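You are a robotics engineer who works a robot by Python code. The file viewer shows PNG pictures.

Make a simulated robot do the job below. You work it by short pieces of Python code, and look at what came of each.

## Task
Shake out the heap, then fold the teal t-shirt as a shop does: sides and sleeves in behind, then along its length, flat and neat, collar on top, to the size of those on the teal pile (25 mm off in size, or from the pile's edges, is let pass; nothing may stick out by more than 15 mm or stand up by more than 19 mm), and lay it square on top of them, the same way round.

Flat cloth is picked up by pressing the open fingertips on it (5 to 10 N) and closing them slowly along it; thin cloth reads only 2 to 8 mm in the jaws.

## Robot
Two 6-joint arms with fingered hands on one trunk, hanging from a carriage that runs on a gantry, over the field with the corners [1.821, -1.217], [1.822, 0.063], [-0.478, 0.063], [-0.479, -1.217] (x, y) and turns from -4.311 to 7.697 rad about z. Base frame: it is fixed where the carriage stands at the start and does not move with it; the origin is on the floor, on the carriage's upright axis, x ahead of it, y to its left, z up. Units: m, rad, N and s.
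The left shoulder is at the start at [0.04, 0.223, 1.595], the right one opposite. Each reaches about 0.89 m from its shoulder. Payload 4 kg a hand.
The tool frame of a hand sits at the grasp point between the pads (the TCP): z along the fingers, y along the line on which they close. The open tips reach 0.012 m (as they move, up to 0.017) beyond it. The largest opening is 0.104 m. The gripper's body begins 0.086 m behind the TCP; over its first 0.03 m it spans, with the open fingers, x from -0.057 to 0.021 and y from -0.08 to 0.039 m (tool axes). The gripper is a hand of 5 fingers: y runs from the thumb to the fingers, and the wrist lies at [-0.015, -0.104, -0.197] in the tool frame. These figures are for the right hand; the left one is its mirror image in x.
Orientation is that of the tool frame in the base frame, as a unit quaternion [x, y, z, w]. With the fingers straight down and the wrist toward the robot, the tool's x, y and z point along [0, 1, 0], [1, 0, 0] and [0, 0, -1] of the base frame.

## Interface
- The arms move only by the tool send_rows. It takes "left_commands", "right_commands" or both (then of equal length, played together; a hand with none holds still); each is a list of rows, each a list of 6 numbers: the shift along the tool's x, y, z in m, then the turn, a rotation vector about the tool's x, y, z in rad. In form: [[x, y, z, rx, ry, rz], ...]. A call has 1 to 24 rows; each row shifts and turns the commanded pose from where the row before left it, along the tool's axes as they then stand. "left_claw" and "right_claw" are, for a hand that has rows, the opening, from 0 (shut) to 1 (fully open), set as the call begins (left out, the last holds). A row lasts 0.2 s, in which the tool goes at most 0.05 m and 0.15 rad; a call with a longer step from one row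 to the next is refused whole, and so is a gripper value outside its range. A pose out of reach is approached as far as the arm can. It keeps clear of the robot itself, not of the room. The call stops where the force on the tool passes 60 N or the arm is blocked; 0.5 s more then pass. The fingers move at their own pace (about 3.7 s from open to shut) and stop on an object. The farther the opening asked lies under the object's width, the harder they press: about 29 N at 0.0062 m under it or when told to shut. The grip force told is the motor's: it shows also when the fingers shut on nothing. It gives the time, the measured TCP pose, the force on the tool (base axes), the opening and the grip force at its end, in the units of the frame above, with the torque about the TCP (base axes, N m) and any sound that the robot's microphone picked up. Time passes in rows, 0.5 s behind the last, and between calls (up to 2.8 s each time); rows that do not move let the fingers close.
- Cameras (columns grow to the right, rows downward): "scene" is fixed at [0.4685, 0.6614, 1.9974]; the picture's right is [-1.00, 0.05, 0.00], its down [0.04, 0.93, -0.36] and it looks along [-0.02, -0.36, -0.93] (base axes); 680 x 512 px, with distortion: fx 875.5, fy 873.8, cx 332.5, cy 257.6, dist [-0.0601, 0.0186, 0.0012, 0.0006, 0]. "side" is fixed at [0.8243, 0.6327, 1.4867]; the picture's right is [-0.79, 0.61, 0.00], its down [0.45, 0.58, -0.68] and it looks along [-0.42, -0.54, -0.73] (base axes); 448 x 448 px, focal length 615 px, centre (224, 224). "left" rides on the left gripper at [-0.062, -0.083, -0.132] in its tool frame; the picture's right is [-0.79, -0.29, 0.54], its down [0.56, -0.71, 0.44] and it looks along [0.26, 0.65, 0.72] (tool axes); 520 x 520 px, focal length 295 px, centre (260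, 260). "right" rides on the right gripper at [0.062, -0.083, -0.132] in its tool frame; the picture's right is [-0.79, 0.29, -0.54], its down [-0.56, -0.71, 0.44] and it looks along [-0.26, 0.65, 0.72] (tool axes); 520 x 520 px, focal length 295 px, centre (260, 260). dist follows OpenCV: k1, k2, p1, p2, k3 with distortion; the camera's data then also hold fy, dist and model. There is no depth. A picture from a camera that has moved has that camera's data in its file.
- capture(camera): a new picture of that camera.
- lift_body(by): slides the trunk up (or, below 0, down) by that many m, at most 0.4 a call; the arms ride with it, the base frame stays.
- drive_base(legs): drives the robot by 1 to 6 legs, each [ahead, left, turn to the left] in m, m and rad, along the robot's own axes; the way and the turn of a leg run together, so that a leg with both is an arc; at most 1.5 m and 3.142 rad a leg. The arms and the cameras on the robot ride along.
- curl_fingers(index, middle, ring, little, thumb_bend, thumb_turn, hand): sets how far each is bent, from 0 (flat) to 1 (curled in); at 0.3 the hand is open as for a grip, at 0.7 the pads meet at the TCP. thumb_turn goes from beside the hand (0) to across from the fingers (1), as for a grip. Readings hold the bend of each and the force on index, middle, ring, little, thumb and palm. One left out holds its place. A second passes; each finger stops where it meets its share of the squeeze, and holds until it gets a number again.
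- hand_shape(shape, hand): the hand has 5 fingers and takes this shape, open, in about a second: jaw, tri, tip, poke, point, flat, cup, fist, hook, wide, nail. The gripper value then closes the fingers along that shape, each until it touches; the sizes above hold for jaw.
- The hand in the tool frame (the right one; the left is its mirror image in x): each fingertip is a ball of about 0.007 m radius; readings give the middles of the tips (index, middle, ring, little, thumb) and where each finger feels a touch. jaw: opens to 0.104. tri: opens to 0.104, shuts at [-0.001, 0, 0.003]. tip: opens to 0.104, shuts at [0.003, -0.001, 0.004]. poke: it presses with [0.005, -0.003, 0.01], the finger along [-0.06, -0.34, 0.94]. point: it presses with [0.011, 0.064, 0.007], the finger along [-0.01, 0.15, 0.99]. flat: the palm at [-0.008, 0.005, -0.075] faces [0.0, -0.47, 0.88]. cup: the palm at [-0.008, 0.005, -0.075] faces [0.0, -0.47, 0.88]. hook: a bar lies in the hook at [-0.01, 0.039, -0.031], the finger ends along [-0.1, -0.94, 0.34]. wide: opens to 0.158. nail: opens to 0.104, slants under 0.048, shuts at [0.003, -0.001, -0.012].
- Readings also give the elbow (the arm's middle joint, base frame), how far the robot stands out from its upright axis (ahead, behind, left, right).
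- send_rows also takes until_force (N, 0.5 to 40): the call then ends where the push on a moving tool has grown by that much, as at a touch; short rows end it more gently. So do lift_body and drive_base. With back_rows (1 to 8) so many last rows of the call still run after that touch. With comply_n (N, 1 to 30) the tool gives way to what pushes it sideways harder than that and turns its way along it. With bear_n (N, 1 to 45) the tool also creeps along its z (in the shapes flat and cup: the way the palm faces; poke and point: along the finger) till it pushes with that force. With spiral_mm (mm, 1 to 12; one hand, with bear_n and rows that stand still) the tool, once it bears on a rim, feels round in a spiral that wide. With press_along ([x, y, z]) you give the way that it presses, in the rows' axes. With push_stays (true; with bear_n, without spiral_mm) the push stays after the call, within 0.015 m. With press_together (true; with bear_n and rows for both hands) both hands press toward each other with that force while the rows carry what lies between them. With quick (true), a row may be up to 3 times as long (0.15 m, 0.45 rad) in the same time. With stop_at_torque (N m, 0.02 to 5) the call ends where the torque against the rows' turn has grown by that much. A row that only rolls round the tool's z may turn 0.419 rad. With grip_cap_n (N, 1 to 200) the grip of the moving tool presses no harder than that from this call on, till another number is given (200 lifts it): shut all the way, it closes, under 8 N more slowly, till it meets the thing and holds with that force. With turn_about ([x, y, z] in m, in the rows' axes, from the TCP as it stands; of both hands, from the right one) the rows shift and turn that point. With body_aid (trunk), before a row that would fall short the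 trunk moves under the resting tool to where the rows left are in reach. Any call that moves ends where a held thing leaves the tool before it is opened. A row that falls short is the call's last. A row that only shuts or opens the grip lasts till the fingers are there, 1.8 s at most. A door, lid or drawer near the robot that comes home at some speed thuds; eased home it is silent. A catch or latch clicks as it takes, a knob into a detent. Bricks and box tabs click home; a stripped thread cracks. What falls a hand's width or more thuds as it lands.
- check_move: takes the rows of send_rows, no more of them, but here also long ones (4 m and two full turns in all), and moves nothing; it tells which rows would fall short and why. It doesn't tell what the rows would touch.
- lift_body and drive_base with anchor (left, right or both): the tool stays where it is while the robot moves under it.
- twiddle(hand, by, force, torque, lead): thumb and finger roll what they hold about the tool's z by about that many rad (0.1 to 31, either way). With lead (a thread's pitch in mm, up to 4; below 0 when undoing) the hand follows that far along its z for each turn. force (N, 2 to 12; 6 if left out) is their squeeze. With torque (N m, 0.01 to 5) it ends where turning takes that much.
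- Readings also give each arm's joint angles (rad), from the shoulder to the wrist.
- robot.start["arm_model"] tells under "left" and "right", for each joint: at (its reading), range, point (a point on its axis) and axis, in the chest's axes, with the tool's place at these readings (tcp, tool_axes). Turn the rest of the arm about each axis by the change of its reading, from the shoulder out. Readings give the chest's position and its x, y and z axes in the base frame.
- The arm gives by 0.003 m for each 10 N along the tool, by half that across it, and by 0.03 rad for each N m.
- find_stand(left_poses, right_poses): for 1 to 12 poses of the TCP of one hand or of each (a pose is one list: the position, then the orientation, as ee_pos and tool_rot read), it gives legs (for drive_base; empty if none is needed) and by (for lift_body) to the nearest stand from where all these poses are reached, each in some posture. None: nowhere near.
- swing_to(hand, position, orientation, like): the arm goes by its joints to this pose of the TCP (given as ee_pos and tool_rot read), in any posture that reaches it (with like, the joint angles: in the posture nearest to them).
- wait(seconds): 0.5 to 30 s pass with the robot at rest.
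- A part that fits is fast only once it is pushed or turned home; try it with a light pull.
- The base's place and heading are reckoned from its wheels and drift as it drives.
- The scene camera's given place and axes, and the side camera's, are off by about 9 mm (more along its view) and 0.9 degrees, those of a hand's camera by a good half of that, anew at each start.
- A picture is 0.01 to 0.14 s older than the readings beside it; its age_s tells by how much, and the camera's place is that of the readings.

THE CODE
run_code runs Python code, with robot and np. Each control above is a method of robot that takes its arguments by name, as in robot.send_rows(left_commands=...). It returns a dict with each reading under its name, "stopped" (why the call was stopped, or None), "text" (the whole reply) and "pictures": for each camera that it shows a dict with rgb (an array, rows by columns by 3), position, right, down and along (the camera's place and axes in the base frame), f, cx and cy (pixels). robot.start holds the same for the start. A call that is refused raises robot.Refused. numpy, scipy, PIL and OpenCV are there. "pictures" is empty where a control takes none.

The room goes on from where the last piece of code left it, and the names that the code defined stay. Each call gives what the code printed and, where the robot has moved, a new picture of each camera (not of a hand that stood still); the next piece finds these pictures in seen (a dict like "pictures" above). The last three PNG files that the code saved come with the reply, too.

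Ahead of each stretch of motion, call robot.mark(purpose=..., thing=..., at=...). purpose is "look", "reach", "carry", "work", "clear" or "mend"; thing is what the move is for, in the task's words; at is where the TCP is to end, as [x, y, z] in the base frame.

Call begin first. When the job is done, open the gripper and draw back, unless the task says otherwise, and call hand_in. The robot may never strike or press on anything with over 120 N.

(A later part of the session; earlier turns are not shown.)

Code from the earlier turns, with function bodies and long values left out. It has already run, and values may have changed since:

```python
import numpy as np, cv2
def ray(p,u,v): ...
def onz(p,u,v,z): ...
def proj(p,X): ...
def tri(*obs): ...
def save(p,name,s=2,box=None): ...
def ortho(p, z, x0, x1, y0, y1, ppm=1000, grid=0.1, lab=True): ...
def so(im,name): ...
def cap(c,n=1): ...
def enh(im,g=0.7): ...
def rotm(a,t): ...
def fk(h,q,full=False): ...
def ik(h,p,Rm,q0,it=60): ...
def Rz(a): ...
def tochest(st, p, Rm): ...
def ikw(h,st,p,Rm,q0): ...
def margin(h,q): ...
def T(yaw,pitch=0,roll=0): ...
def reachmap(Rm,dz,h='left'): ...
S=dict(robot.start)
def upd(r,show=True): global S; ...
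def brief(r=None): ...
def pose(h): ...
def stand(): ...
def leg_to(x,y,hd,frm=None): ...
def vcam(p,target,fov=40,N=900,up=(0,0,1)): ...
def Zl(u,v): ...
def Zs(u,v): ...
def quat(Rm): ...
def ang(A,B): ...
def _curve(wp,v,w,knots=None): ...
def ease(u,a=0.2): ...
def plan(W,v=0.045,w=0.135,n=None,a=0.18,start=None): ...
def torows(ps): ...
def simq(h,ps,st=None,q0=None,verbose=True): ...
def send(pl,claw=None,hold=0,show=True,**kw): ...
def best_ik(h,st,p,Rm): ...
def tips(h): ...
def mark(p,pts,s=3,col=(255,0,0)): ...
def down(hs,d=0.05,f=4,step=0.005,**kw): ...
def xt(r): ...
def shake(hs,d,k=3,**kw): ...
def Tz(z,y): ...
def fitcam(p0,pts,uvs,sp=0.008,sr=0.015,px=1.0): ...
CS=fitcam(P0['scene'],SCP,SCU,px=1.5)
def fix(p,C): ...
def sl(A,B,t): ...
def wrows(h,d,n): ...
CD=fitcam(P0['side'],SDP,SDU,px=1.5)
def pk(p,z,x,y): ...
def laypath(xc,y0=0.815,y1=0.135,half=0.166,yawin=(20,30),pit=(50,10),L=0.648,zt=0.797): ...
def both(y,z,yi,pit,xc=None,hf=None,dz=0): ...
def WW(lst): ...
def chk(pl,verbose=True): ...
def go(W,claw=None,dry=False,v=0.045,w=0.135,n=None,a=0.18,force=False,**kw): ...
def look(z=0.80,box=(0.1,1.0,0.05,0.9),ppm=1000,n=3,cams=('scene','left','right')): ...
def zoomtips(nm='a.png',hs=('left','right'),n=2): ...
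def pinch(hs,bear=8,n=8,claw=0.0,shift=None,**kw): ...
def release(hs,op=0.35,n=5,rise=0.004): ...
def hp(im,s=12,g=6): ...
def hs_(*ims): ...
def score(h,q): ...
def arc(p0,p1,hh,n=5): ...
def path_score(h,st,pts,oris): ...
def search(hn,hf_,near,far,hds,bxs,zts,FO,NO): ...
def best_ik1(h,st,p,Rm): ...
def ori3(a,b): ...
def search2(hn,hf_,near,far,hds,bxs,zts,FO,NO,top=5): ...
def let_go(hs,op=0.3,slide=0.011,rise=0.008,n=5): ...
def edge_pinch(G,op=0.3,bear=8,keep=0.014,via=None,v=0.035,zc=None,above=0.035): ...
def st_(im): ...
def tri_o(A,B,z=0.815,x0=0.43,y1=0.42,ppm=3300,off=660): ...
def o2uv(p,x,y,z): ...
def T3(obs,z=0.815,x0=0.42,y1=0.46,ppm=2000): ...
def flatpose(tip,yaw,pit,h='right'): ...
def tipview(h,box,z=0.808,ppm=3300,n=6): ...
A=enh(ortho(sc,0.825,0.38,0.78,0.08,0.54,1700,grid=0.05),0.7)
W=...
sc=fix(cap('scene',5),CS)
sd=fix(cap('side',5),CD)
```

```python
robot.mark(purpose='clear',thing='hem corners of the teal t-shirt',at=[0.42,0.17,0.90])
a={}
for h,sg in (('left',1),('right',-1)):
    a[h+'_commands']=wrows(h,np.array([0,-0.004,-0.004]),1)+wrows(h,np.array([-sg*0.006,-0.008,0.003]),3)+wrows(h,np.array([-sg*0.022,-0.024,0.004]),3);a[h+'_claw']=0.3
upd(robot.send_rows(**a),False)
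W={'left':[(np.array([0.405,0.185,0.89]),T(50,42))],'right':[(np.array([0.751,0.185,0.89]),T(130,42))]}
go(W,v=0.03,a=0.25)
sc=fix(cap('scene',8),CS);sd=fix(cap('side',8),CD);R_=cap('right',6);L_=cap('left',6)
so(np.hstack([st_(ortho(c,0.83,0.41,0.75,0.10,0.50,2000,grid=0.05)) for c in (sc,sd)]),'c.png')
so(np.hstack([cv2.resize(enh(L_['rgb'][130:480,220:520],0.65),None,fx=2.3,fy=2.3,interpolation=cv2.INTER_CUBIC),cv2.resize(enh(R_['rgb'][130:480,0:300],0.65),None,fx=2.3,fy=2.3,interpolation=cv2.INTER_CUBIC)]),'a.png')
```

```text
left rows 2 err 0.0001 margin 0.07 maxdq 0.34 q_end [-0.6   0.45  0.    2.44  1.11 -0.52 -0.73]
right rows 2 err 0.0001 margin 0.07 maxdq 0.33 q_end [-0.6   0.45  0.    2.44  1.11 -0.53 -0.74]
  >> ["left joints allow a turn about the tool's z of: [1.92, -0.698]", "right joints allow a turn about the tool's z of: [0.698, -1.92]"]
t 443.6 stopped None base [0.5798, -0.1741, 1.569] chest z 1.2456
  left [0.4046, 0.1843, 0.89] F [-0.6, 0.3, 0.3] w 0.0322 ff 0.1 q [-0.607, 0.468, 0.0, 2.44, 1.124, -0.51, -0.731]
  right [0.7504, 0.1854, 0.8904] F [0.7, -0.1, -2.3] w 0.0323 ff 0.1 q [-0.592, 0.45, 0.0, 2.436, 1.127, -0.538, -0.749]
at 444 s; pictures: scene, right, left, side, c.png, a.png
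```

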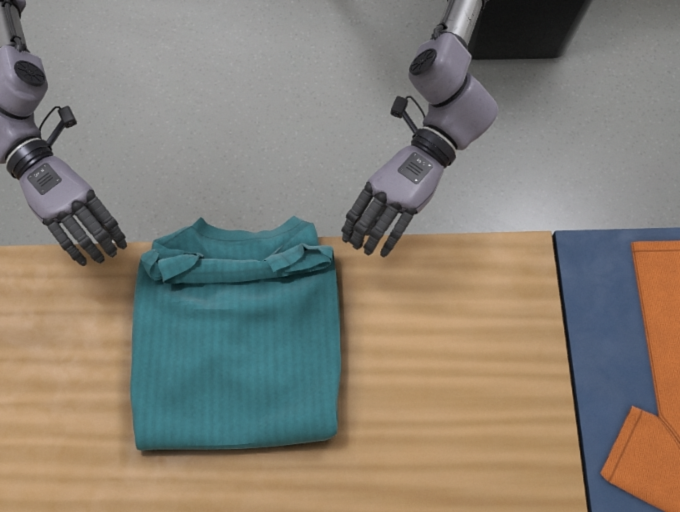

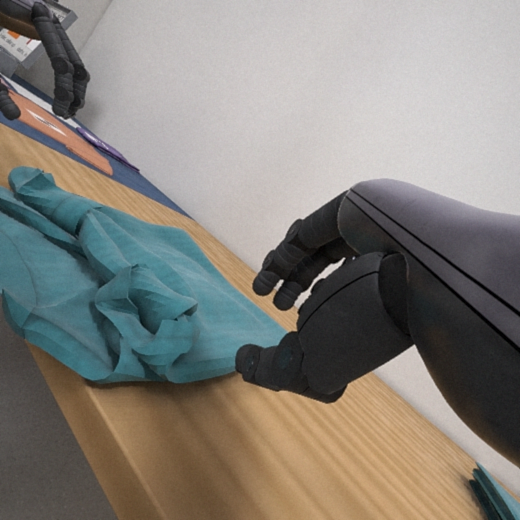

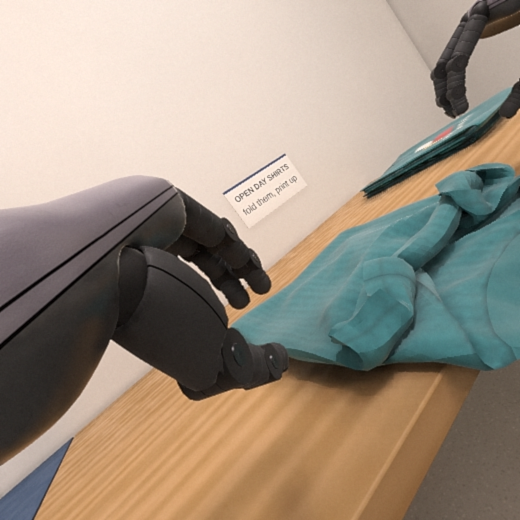

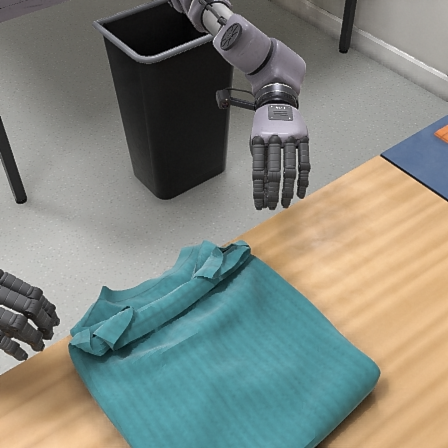

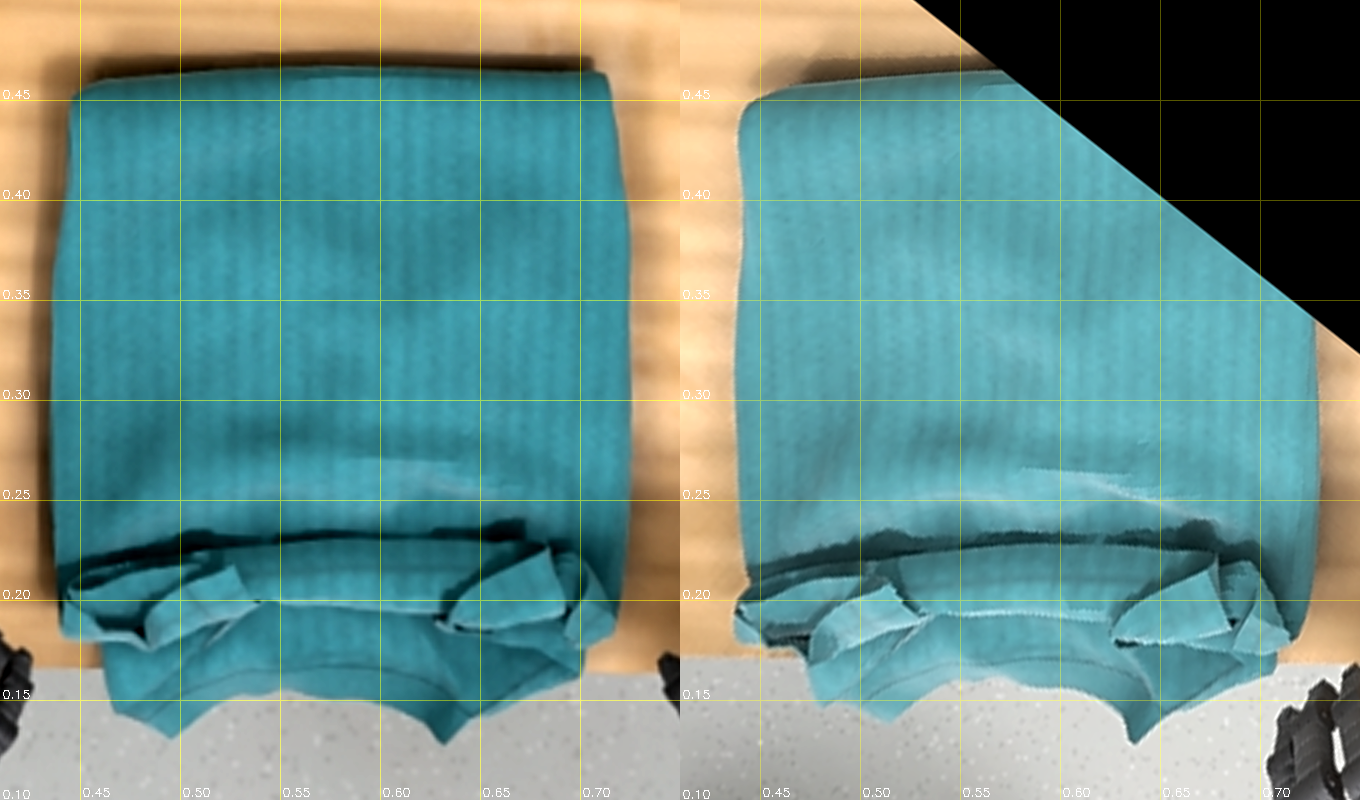

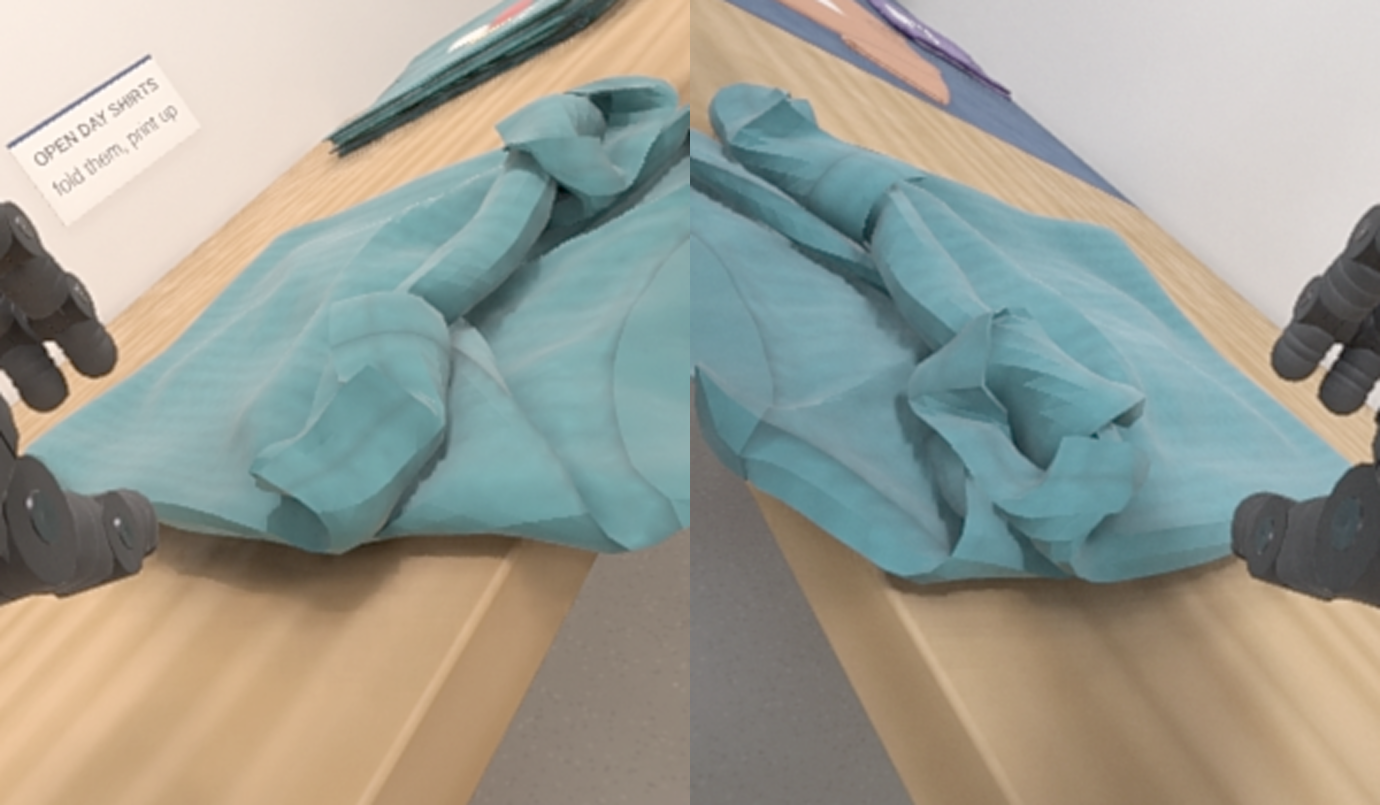

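```python
xc=0.578
def tp(tip,Rm,off):return np.array(tip)-Rm@np.array(off)
for cz in (1.245,1.32,1.40):
  for by in (-0.25,-0.32,-0.39):
    out=[]
    for yaw in (50,60,70):
        Rm=T(yaw,42);pts=[tp([xc-0.075,y,z],Rm,[0.01,0.025,-0.012]) for y,z in ((0.25,0.87),(0.25,0.83),(0.19,0.82),(0.13,0.815))]
        s,q=path_score('left',(xc,by,np.pi/2,cz),pts,[Rm]*4)
        R2=T(yaw,55);s2,q=path_score('left',(xc,by,np.pi/2,cz),[np.array([xc-0.075,0.10,0.80]),np.array([xc-0.075,0.14,0.812]),np.array([xc-0.075,0.25,0.93])],[R2]*3)
        out.append('%d: %.2f/%.2f'%(yaw,s,s2))
    print(cz,by,out)
def T3(obs,z=0.83,x0=0.41,y1=0.50,ppm=2000):
    return tri(*[(c,*o2uv(c,x0+u/ppm,y1-v/ppm,z)) for c,u,v in obs])
for nm,A,B in [('flapL corner',(234,567),(893-680,588)),('flapR corner',(547,548),(1214-680,565)),('flapR low',(445,620),(1115-680,640)),('neckR',(445,742),(1135-680,742))]:
    print(nm,T3([(sc,*A),(sd,*B)]))
```

```text
1.245 -0.25 ['50: -0.01/0.05', '60: -0.16/-0.13', '70: -1.00/-0.53']
1.245 -0.32 ['50: 0.03/0.07', '60: -0.11/-0.08', '70: -0.50/-0.24']
1.245 -0.39 ['50: 0.05/0.10', '60: -0.08/-0.02', '70: -0.21/-0.16']
1.32 -0.25 ['50: 0.06/0.12', '60: -0.06/-0.02', '70: -0.19/-0.17']
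1.32 -0.32 ['50: 0.08/0.13', '60: -0.03/0.01', '70: -0.15/-0.12']
1.32 -0.39 ['50: 0.10/0.14', '60: 0.00/0.04', '70: -0.10/-0.07']
1.4 -0.25 ['50: 0.12/0.18', '60: 0.04/0.10', '70: -0.05/0.00']
1.4 -0.32 ['50: 0.13/0.18', '60: 0.06/0.11', '70: -0.03/0.02']
1.4 -0.39 ['50: -0.51/0.18', '60: 0.09/0.13', '70: 0.02/0.06']
flapL corner (array([0.5267, 0.2232, 0.8533]), [0.0021, 0.0021])
flapR corner (array([0.6807, 0.2318, 0.8502]), [0.0017, 0.0017])
flapR low (array([0.6315, 0.1944, 0.8471]), [0.0026, 0.0026])
neckR (array([0.6345, 0.124 , 0.8215]), [0.0013, 0.0013])
at 444 s; pictures: none, as the robot has not moved
```

```python
def rayline(im,c,cam,u,v,ofs,s,zs=(0.81,0.82,0.83,0.84,0.85,0.86)):
    for z in zs:
        X=onz(cam,u,v,z);w=proj(c,np.array([X]))[0]
        pt=(int((w[0]-ofs[0])*s),int((w[1]-ofs[1])*s));cv2.circle(im,pt,3,(255,0,0) if abs(z-0.83)>1e-3 else (255,255,0),-1)
iL=cv2.resize(enh(L_['rgb'][130:420,270:520],0.65),None,fx=3.2,fy=3.2,interpolation=cv2.INTER_CUBIC)
iR=cv2.resize(enh(R_['rgb'][130:420,0:250],0.65),None,fx=3.2,fy=3.2,interpolation=cv2.INTER_CUBIC)
for A in [(234,567),(547,548),(445,620),(340,540),(340,608),(70,95),(605,75),(340,67)]:
    uv=o2uv(sc,0.41+A[0]/2000,0.5-A[1]/2000,0.83)
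    rayline(iL,L_,sc,*uv,(270,130),3.2);rayline(iR,R_,sc,*uv,(0,130),3.2)
so(np.hstack([iL,iR]),'a.png')
```

```text
at 444 s; pictures: a.png
```

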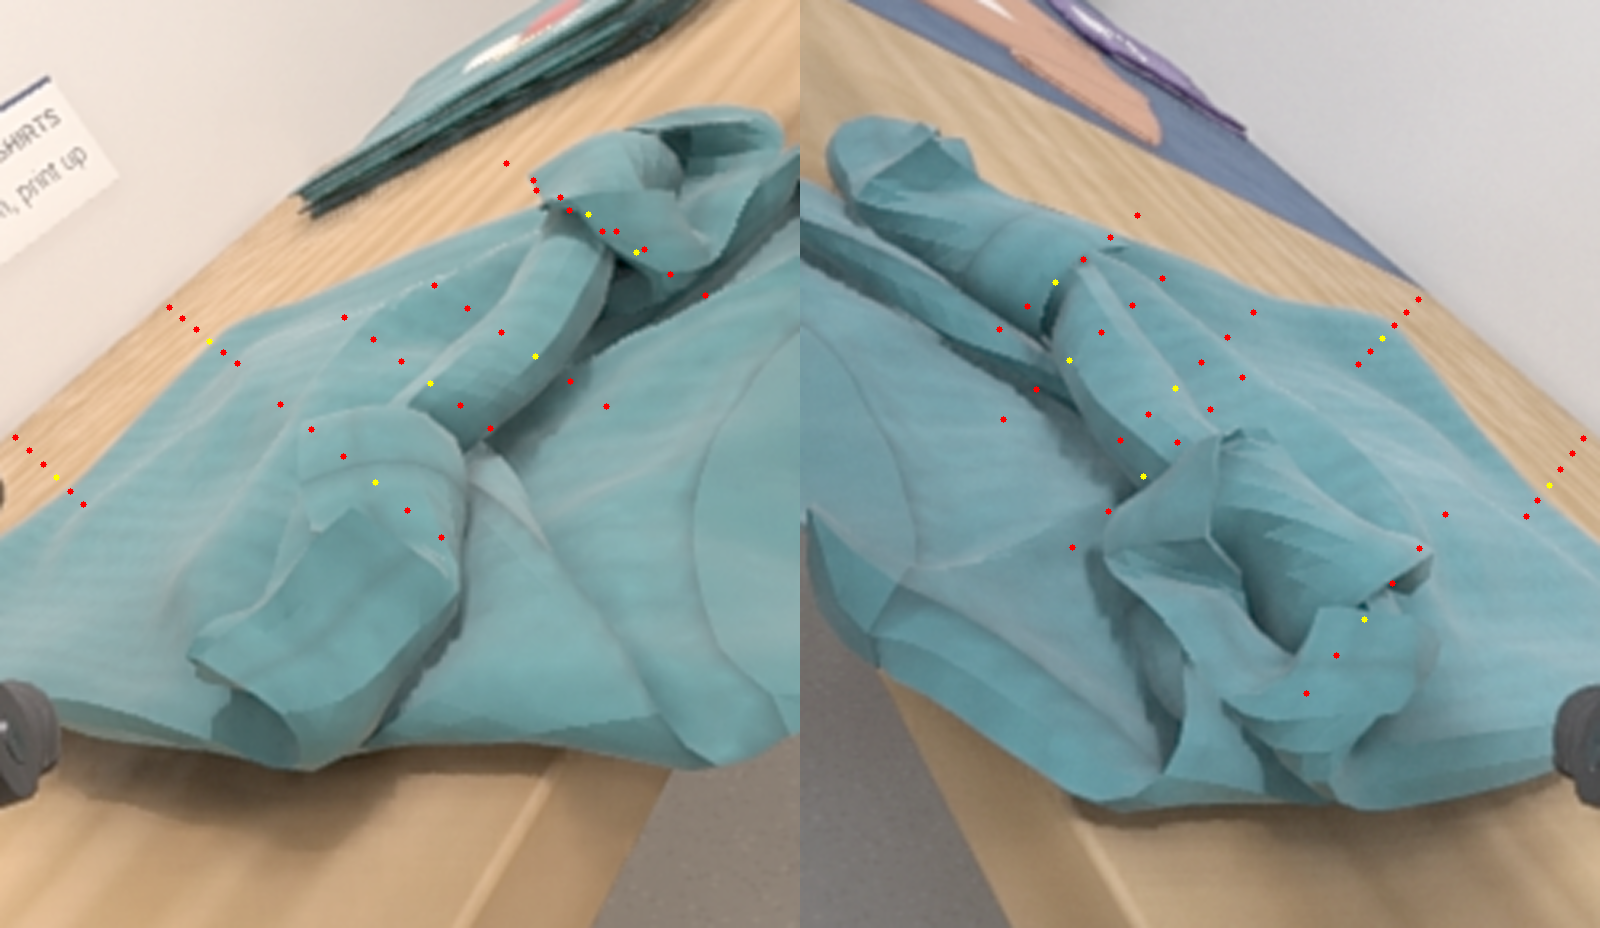

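```python
robot.mark(purpose='reach',thing='turned-back hem of the teal t-shirt',at=[0.50,0.25,0.83])
upd(robot.lift_body(by=1.39-S['chest position'][2],anchor='both'),False)
upd(robot.drive_base(legs=[[-0.13,0,0]],anchor='both'))
for h in ('left','right'):
    upd(robot.hand_shape(shape='hook',hand=h),False)
    print(h,np.array(S[h+'_fingertips']),tips(h))
```

```text
t 450.3 stopped None base [0.5774, -0.3075, 1.563] chest z 1.3893
  left [0.4058, 0.1819, 0.8893] F [-0.1, 0.4, 0.0] w 0.0322 ff 0.1 q [-0.133, 0.241, 0.0, 1.707, 1.51, -0.688, -1.332]
  right [0.7513, 0.182, 0.8905] F [0.8, -0.6, -1.6] w 0.0323 ff 0.0 q [-0.124, 0.234, 0.0, 1.705, 1.501, -0.7, -1.337]
left [[-0.0091  0.0335 -0.0158]
 [ 0.0092  0.0382 -0.0088]
 [ 0.0292  0.0335 -0.014 ]
 [ 0.0484  0.0234 -0.0287]
 [-0.0495  0.048  -0.0423]] [[0.4218 0.1866 0.9235]
 [0.4131 0.2046 0.9214]
 [0.3933 0.2122 0.9221]
 [0.3674 0.2114 0.9261]
 [0.448  0.1552 0.953 ]]
right [[ 0.0087  0.034  -0.0167]
 [-0.0097  0.0392 -0.0086]
 [-0.0288  0.0342 -0.0141]
 [-0.0484  0.0234 -0.0281]
 [ 0.0489  0.0489 -0.0422]] [[0.7355 0.1865 0.9255]
 [0.7436 0.2054 0.9231]
 [0.763  0.2121 0.9239]
 [0.7891 0.2114 0.9271]
 [0.7086 0.1558 0.9541]]
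at 453 s; pictures: scene, right, left, side
```

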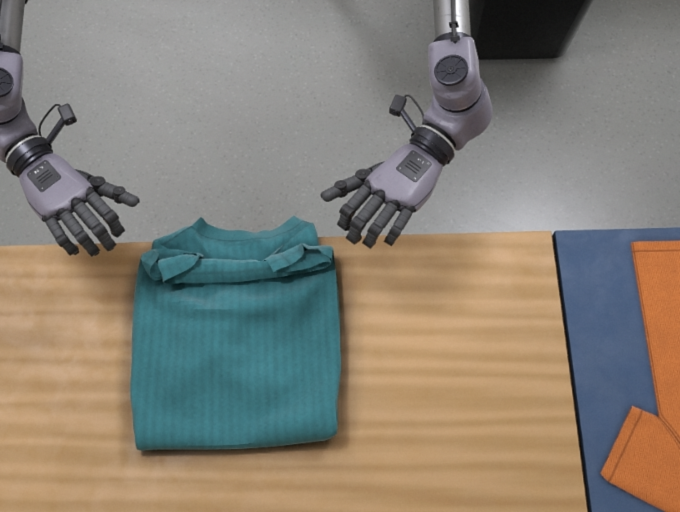

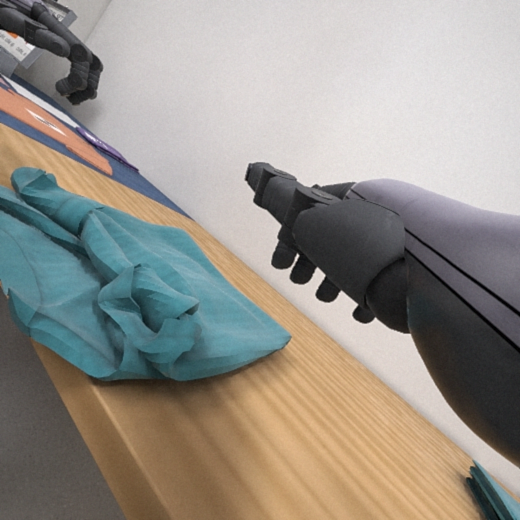

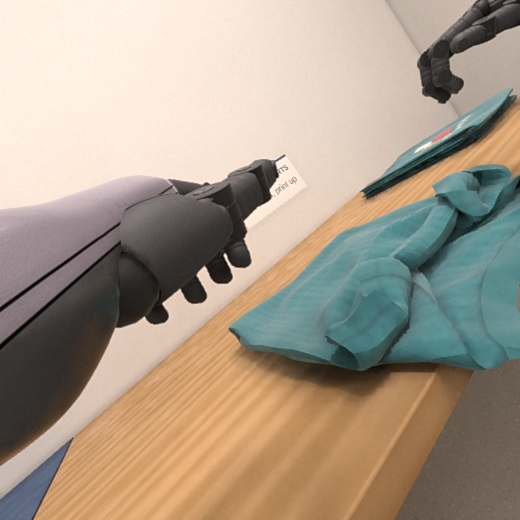

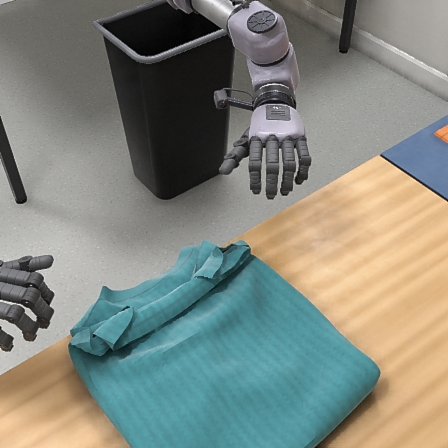

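```python
def comb(xl,xr,yzs,yaw=57,pit=42):
    W={}
    for h,x,yw,sx in (('left',xl,yaw,1),('right',xr,180-yaw,-1)):
        Rm=T(yw,pit);W[h]=[(tp([x,y,z],Rm,[sx*0.0095,0.0387,-0.0087]),Rm) for y,z in yzs]
    return W
W=comb(0.512,0.648,[(0.262,0.885),(0.260,0.828)])
go(W,v=0.035,a=0.25,show=False)
print(tips('left'),tips('right'))
A=cap('side',4)['rgb']
robot.mark(purpose='work',thing='comb the hem of the teal t-shirt flat',at=[0.50,0.125,0.79])
W=comb(0.512,0.648,[(0.225,0.826),(0.19,0.823),(0.155,0.820),(0.125,0.820)])
go(W,v=0.015,a=0.15,show=False)
W=comb(0.49,0.67,[(0.11,0.85),(0.13,0.90)])
go(W,v=0.03,a=0.25)
sc=fix(cap('scene',8),CS);sd=fix(cap('side',8),CD);R_=cap('right',6);L_=cap('left',6)
so(np.hstack([st_(ortho(c,0.825,0.41,0.75,0.08,0.50,2000,grid=0.05)) for c in (sc,sd)]),'c.png')
so(cv2.resize(A[200:448,40:330],None,fx=3,fy=3,interpolation=cv2.INTER_CUBIC),'a.png')
```

```text
left rows 8 err 0.0001 margin 0.31 maxdq 0.19 q_end [ 0.1  -0.03  0.    1.18  1.65 -0.55 -1.82]
right rows 8 err 0.0001 margin 0.31 maxdq 0.18 q_end [ 0.11 -0.04  0.    1.17  1.64 -0.56 -1.82]
[[0.522  0.2416 0.8308]
 [0.5103 0.2587 0.8276]
 [0.4895 0.2624 0.8278]
 [0.465  0.2575 0.8321]
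 [0.5528 0.2159 0.8579]] [[0.6371 0.2424 0.8293]
 [0.6488 0.2585 0.8275]
 [0.6701 0.2624 0.8287]
 [0.6946 0.2576 0.8311]
 [0.6068 0.215  0.8588]]
left rows 10 err 0.0001 margin 0.36 maxdq 0.05 q_end [-0.28 -0.04  0.    1.52  1.69 -0.56 -1.88]
right rows 10 err 0.0001 margin 0.36 maxdq 0.05 q_end [-0.27 -0.04  0.    1.52  1.68 -0.58 -1.87]
left rows 4 err 0.0000 margin 0.34 maxdq 0.17 q_end [-0.38 -0.06  0.    1.87  1.28 -0.59 -1.42]
right rows 4 err 0.0000 margin 0.35 maxdq 0.17 q_end [-0.37 -0.05  0.    1.87  1.29 -0.61 -1.42]
  >> ["left joints allow a turn about the tool's z of: [1.92, -0.175]", "right joints allow a turn about the tool's z of: [0.349, -2.094]"]
t 460.0 stopped None base [0.5774, -0.3076, 1.563] chest z 1.3893
  left [0.4857, 0.1056, 0.8669] F [-0.5, 0.3, 0.1] w 0.0398 ff 0.1 q [-0.375, -0.068, 0.0, 1.873, 1.26, -0.597, -1.407]
  right [0.675, 0.1052, 0.8669] F [1.0, -0.8, -1.5] w 0.0398 ff 0.0 q [-0.367, -0.051, 0.0, 1.866, 1.285, -0.607, -1.414]
at 460 s; pictures: scene, right, left, side, c.png, a.png
```

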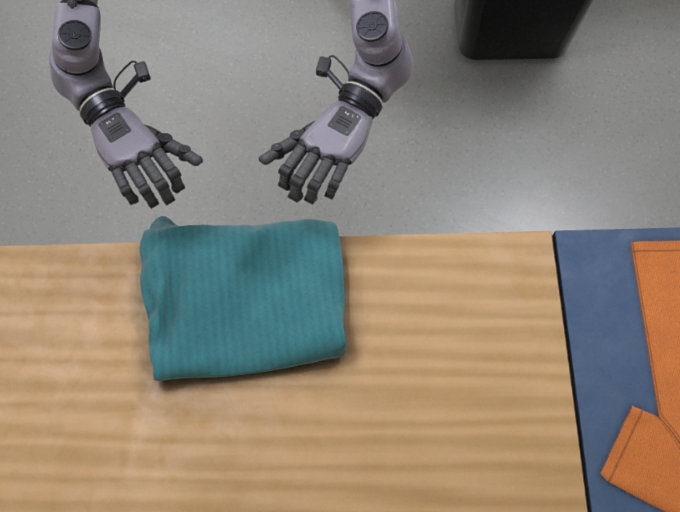

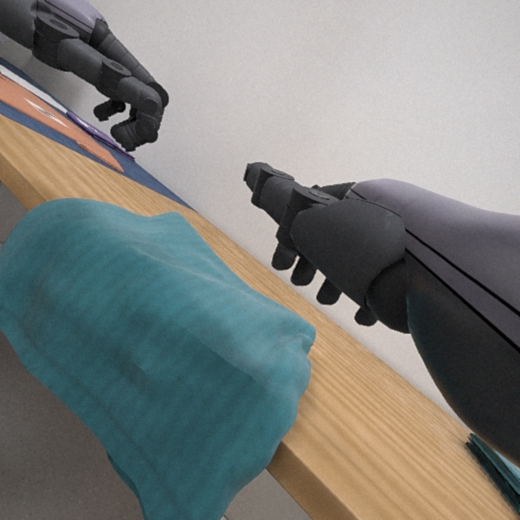

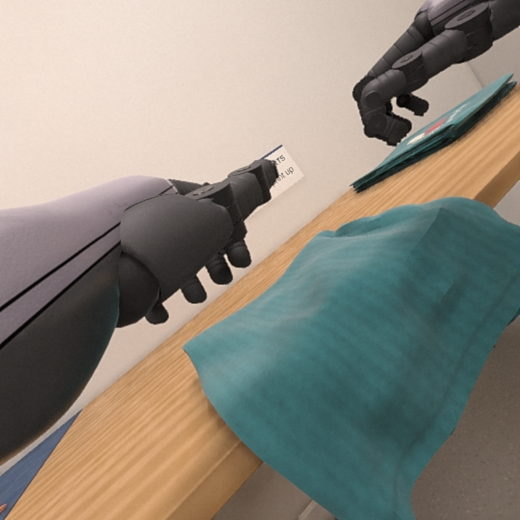

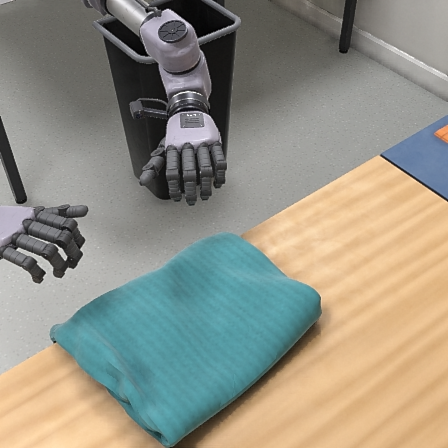

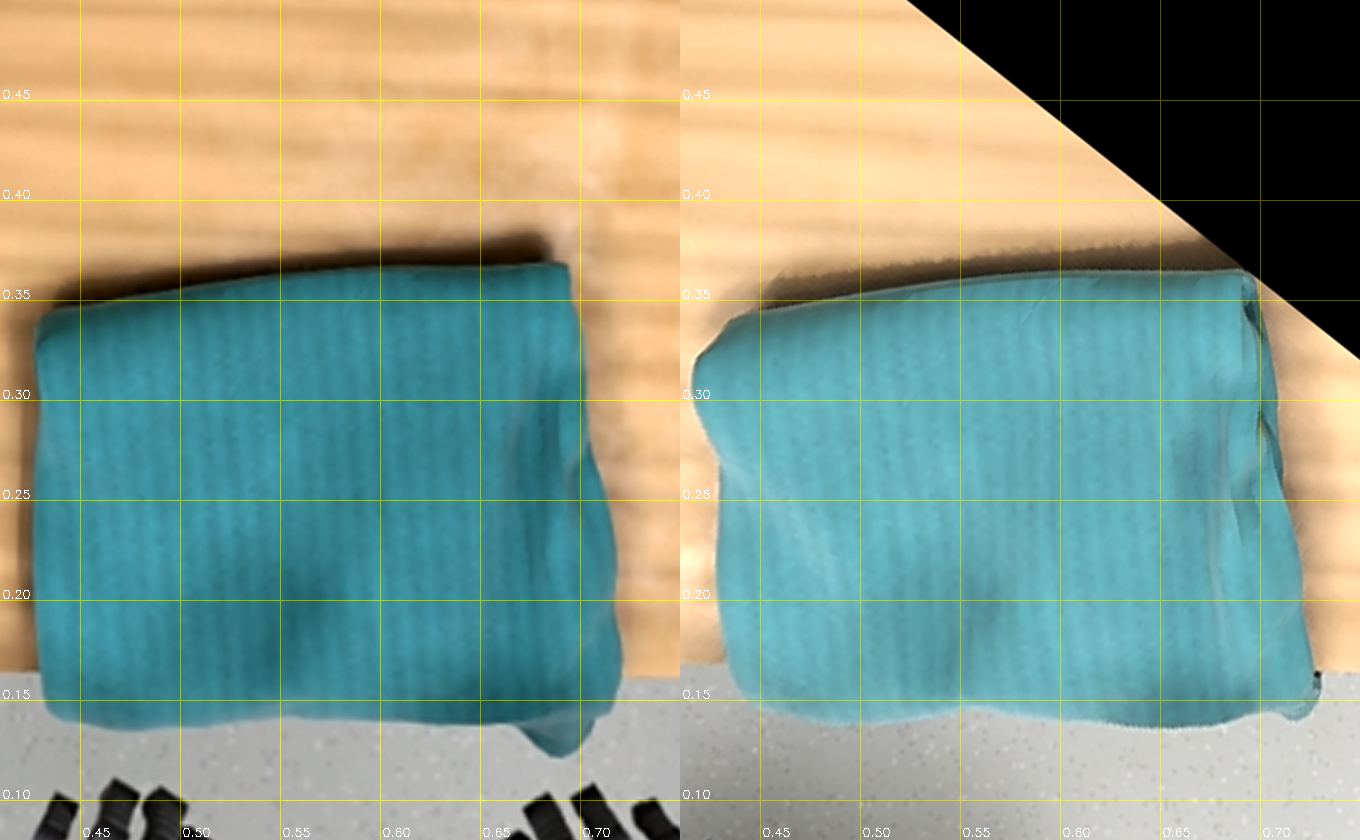

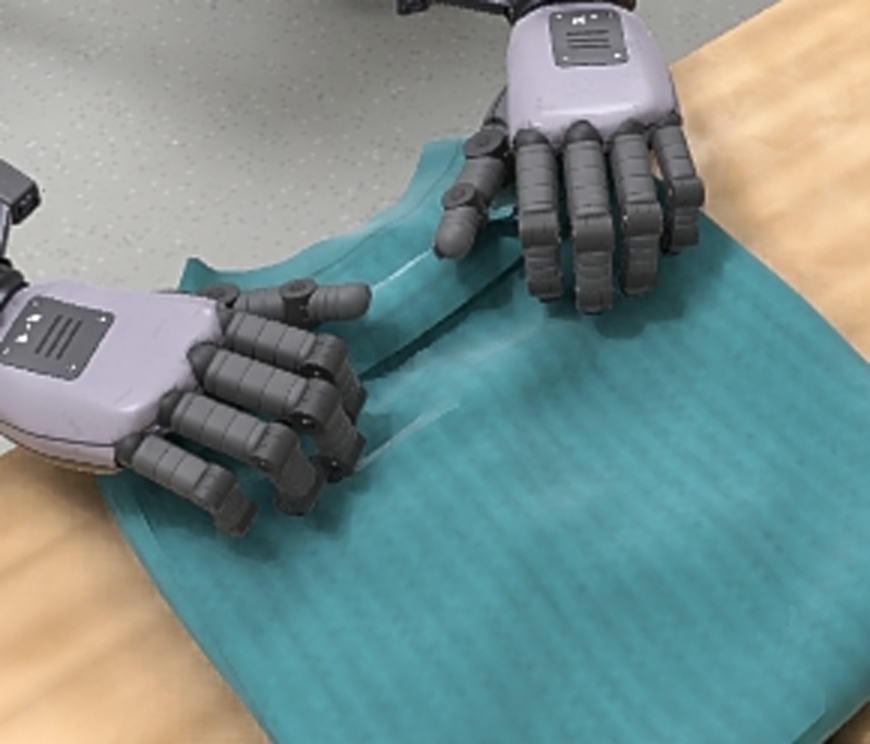

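```python
R_=cap('right',10);L_=cap('left',10)
def vplane(p,y,x0,x1,z0,z1,ppm=2000,grid=0.05):
    Wd=int((x1-x0)*ppm);H=int((z1-z0)*ppm)
    X,Z=np.meshgrid(x0+(np.arange(Wd)+.5)/ppm,z1-(np.arange(H)+.5)/ppm);Pn=np.stack([X.ravel(),np.full(X.size,y),Z.ravel()],1)
    uv=proj(p,Pn);uv[(Pn-p['position'])@p['along']<0.02]=-1e4;uv=np.clip(uv,-1e4,1e4)
    im=enh(cv2.remap(np.array(p['rgb'],np.uint8),uv[:,0].reshape(H,Wd).astype(np.float32),uv[:,1].reshape(H,Wd).astype(np.float32),cv2.INTER_CUBIC),0.65).copy()
    for x in np.arange(np.ceil(x0/grid-1e-6)*grid,x1,grid):
        u=int((x-x0)*ppm);cv2.line(im,(u,0),(u,H),(220,220,60),1);cv2.putText(im,'%.2f'%x,(u+2,H-4),0,0.4,(255,255,255),1)
    for z in np.arange(np.ceil(z0/grid-1e-6)*grid,z1,grid):
        v=int((z1-z)*ppm);cv2.line(im,(0,v),(Wd,v),(220,220,60),1);cv2.putText(im,'%.2f'%z,(2,v-2),0,0.4,(255,255,255),1)
    return im
so(np.hstack([vplane(c,0.135,0.40,0.76,0.64,0.88,2000) for c in (L_,R_)]),'a.png')
so(np.hstack([cv2.resize(enh(L_['rgb'][180:520,170:520],0.6),None,fx=2,fy=2,interpolation=cv2.INTER_CUBIC),cv2.resize(enh(R_['rgb'][180:520,0:350],0.6),None,fx=2,fy=2,interpolation=cv2.INTER_CUBIC)]),'b.png')
```

```text
at 460 s; pictures: a.png, b.png
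```

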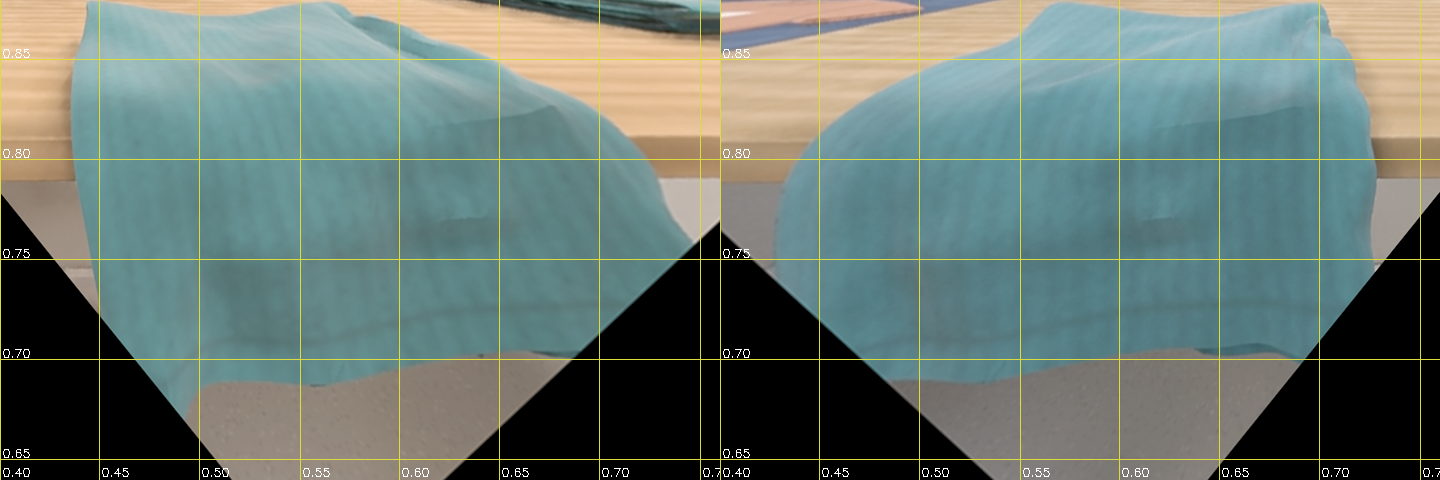

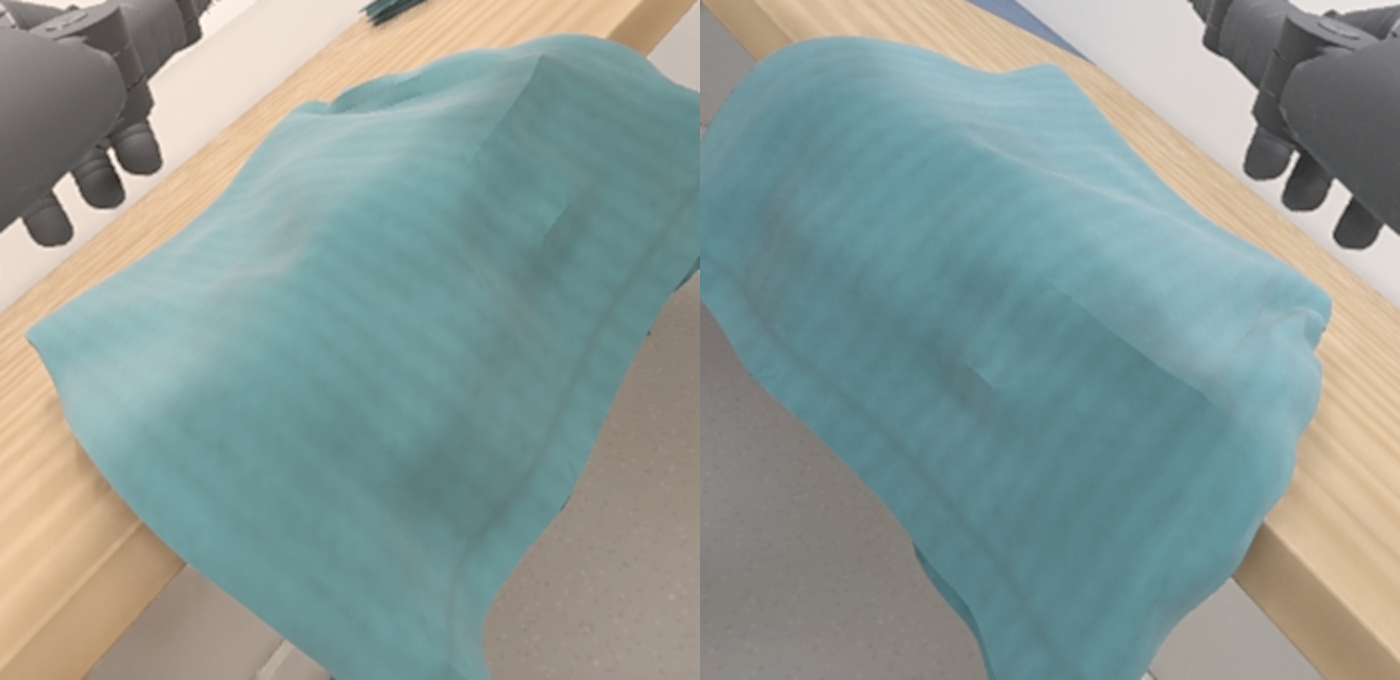

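```python
for cz in (1.33,1.39):
  for by in (-0.3075,-0.25,-0.20):
    out=[]
    for yaw,pit in ((45,30),(50,30),(45,35)):
        Rm=T(yaw,pit);pts=[tp([0.48,y,z],Rm,[0.0095,0.0387,-0.0087]) for y,z in ((0.29,0.89),(0.30,0.83),(0.39,0.83),(0.39,0.88))]
        s,q=path_score('left',(0.5774,by,np.pi/2,cz),pts,[Rm]*4)
        pts=[tp([2*0.5774-0.645,y,z],Rm,[0.0095,0.0387,-0.0087]) for y,z in ((0.31,0.89),(0.32,0.83),(0.39,0.83),(0.39,0.88))]
        s2,q=path_score('left',(0.5774,by,np.pi/2,cz),pts,[Rm]*4)
        out.append('%d/%d: %.2f %.2f'%(yaw,pit,s,s2))
    print(cz,by,out)
```

```text
1.33 -0.3075 ['45/30: 0.13 0.06', '50/30: 0.09 0.01', '45/35: 0.16 0.09']
1.33 -0.25 ['45/30: 0.13 0.04', '50/30: 0.07 -0.02', '45/35: 0.16 0.07']
1.33 -0.2 ['45/30: 0.12 0.02', '50/30: 0.06 -0.04', '45/35: 0.16 0.06']
1.39 -0.3075 ['45/30: -0.53 -0.52', '50/30: -0.51 -0.51', '45/35: -0.54 -0.53']
1.39 -0.25 ['45/30: 0.15 0.07', '50/30: 0.10 0.02', '45/35: 0.18 0.10']
1.39 -0.2 ['45/30: 0.14 0.06', '50/30: 0.09 0.01', '45/35: 0.18 0.10']
at 460 s; pictures: none, as the robot has not moved
```

```python
robot.mark(purpose='mend',thing='folded teal t-shirt dragged over the table edge',at=[0.47,0.34,0.80])
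upd(robot.drive_base(legs=[[0.07,0,0]]),False)
def comb2(Lp,Rp,yaw=44,pit=33):
    W={}
    for h,ps,yw,sx in (('left',Lp,yaw,1),('right',Rp,180-yaw,-1)):
        Rm=T(yw,pit);W[h]=[(tp(p,Rm,[sx*0.0095,0.0387,-0.0087]),Rm) for p in ps]
    return W
go(comb2([(0.485,0.285,0.885),(0.485,0.298,0.829)],[(0.645,0.305,0.885),(0.645,0.320,0.827)]),v=0.035,a=0.25,show=False)
sc=fix(cap('scene',4),CS);A=st_(ortho(sc,0.825,0.40,0.75,0.08,0.50,1900,grid=0.05))
go(comb2([(0.488,0.350,0.829)],[(0.648,0.360,0.827)]),v=0.012,a=0.2)
sc=fix(cap('scene',4),CS);R_=cap('right',6);L_=cap('left',6)
so(np.hstack([A,st_(ortho(sc,0.825,0.40,0.75,0.08,0.50,1900,grid=0.05))]),'c.png')
print(tips('left'),tips('right'))
```

```text
left rows 7 err 0.0001 margin 0.33 maxdq 0.15 q_end [ 0.06  0.04  0.    1.34  1.28 -0.8  -1.46]
right rows 7 err 0.0001 margin 0.33 maxdq 0.16 q_end [ 0.15 -0.03  0.    1.23  1.24 -0.79 -1.49]
left rows 5 err 0.0002 margin 0.43 maxdq 0.06 q_end [ 0.24  0.03  0.    1.12  1.32 -0.79 -1.52]
right rows 5 err 0.0002 margin 0.38 maxdq 0.05 q_end [ 0.29 -0.02  0.    1.04  1.3  -0.77 -1.56]
  >> ["left joints allow a turn about the tool's z of: [1.047, -0.698]", "right joints allow a turn about the tool's z of: [0.698, -0.698]"]
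t 465.1 stopped None base [0.578, -0.2367, 1.563] chest z 1.3893
  left [0.4749, 0.3232, 0.8002] F [-0.4, -0.1, 0.3] w 0.0398 ff 0.1 q [0.237, 0.031, 0.0, 1.122, 1.312, -0.791, -1.518]
  right [0.6608, 0.3339, 0.7979] F [0.7, -0.6, -1.4] w 0.04 ff 0.0 q [0.293, -0.017, 0.0, 1.037, 1.295, -0.768, -1.552]
[[0.4942 0.3294 0.8327]
 [0.486  0.3481 0.8277]
 [0.4678 0.356  0.8308]
 [0.4427 0.3582 0.8368]
 [0.5217 0.3001 0.8616]] [[0.6412 0.3409 0.8287]
 [0.65   0.3585 0.8264]
 [0.6688 0.3677 0.8282]
 [0.6934 0.3689 0.8332]
 [0.6143 0.3107 0.859 ]]
at 465 s; pictures: scene, right, left, side, c.png
```

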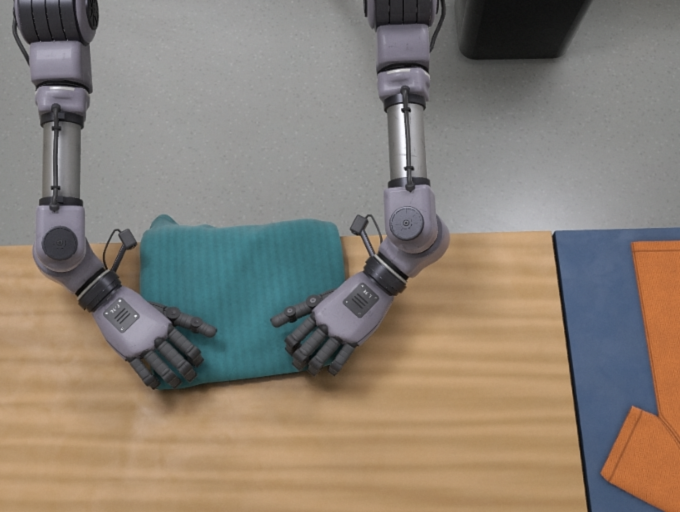

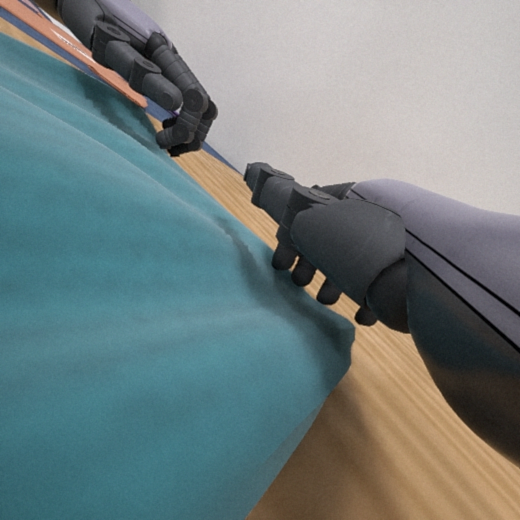

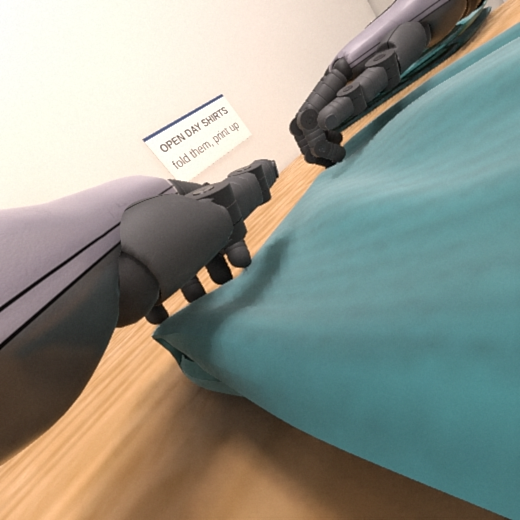

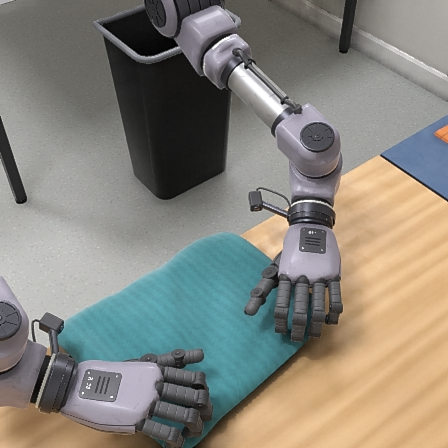

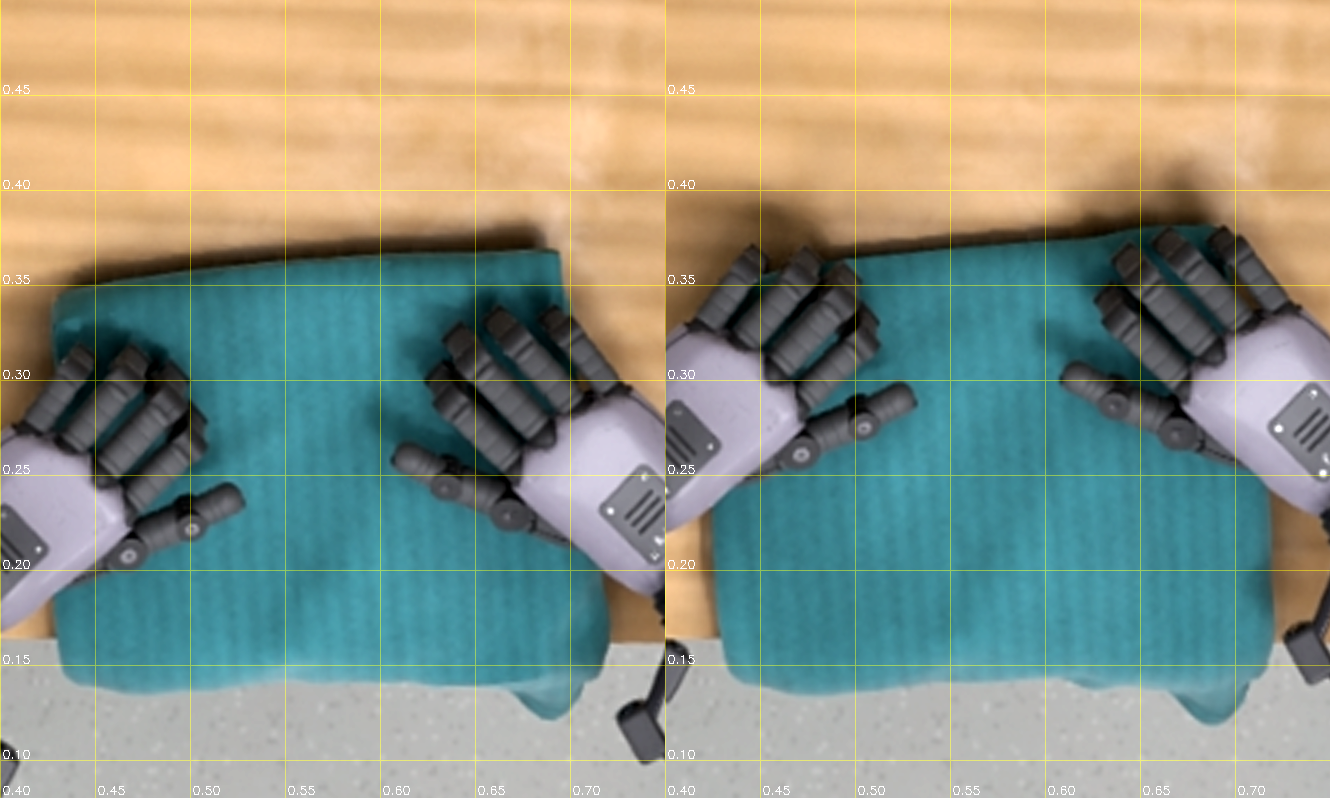

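```python
upd(robot.send_rows(left_commands=wrows('left',np.array([0,-0.016,0.002]),1)+wrows('left',np.array([0,0,-0.012]),2),right_commands=wrows('right',np.array([0,-0.012,0.002]),1)+wrows('right',np.array([0,0,-0.011]),2)),False)
r=pinch(['left','right'],bear=4,n=2,claw=None)
r=pinch(['left','right'],bear=4,n=7,claw=None,shift={'left':np.array([0.006,0.072,0]),'right':np.array([0.006,0.050,0])})
sc=fix(cap('scene',6),CS);sd=fix(cap('side',6),CD)
so(np.hstack([st_(ortho(c,0.82,0.40,0.75,0.04,0.48,1900,grid=0.05)) for c in (sc,sd)]),'c.png')
```

```text
t 467.5 stopped None base [0.578, -0.2367, 1.563] chest z 1.3893
  left [0.4743, 0.3086, 0.7903] F [-0.2, 0.9, 2.7] w 0.04 ff 0.1 q [0.201, 0.035, 0.0, 1.138, 1.34, -0.784, -1.552]
  right [0.6608, 0.3228, 0.7868] F [-0.6, -1.2, 2.2] w 0.04 ff 0.0 q [0.272, -0.012, 0.0, 1.026, 1.337, -0.763, -1.6]
left ff [0.0, 0.0, 0.0, 0.1, 0.0, 0.1] tip y (i,m,t) [0.0329 0.037  0.0482] z [0.8228 0.8188 0.8516]
right ff [0.0, 0.0, 0.0, 0.0, 0.0, 0.0] tip y (i,m,t) [0.0326 0.0369 0.0474] z [0.8176 0.816  0.8478]
t 469.4 stopped None base [0.578, -0.2367, 1.563] chest z 1.3892
  left [0.4808, 0.379, 0.7865] F [-0.2, -0.4, 0.3] w 0.0398 ff 0.0 q [0.621, 0.047, 0.0, 0.438, 1.62, -0.778, -1.948]
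  right [0.667, 0.3719, 0.786] F [0.7, -0.2, 3.1] w 0.0398 ff 0.0 q [0.559, 0.019, 0.0, 0.553, 1.56, -0.763, -1.878]
left ff [0.0, 0.0, 0.0, 0.0, 0.1, 0.0] tip y (i,m,t) [0.0329 0.0366 0.0482] z [0.8189 0.8156 0.8478]
right ff [0.0, 0.1, 0.0, 0.0, 0.0, 0.1] tip y (i,m,t) [0.0338 0.0369 0.0474] z [0.8186 0.8153 0.8471]
at 470 s; pictures: scene, right, left, side, c.png
```

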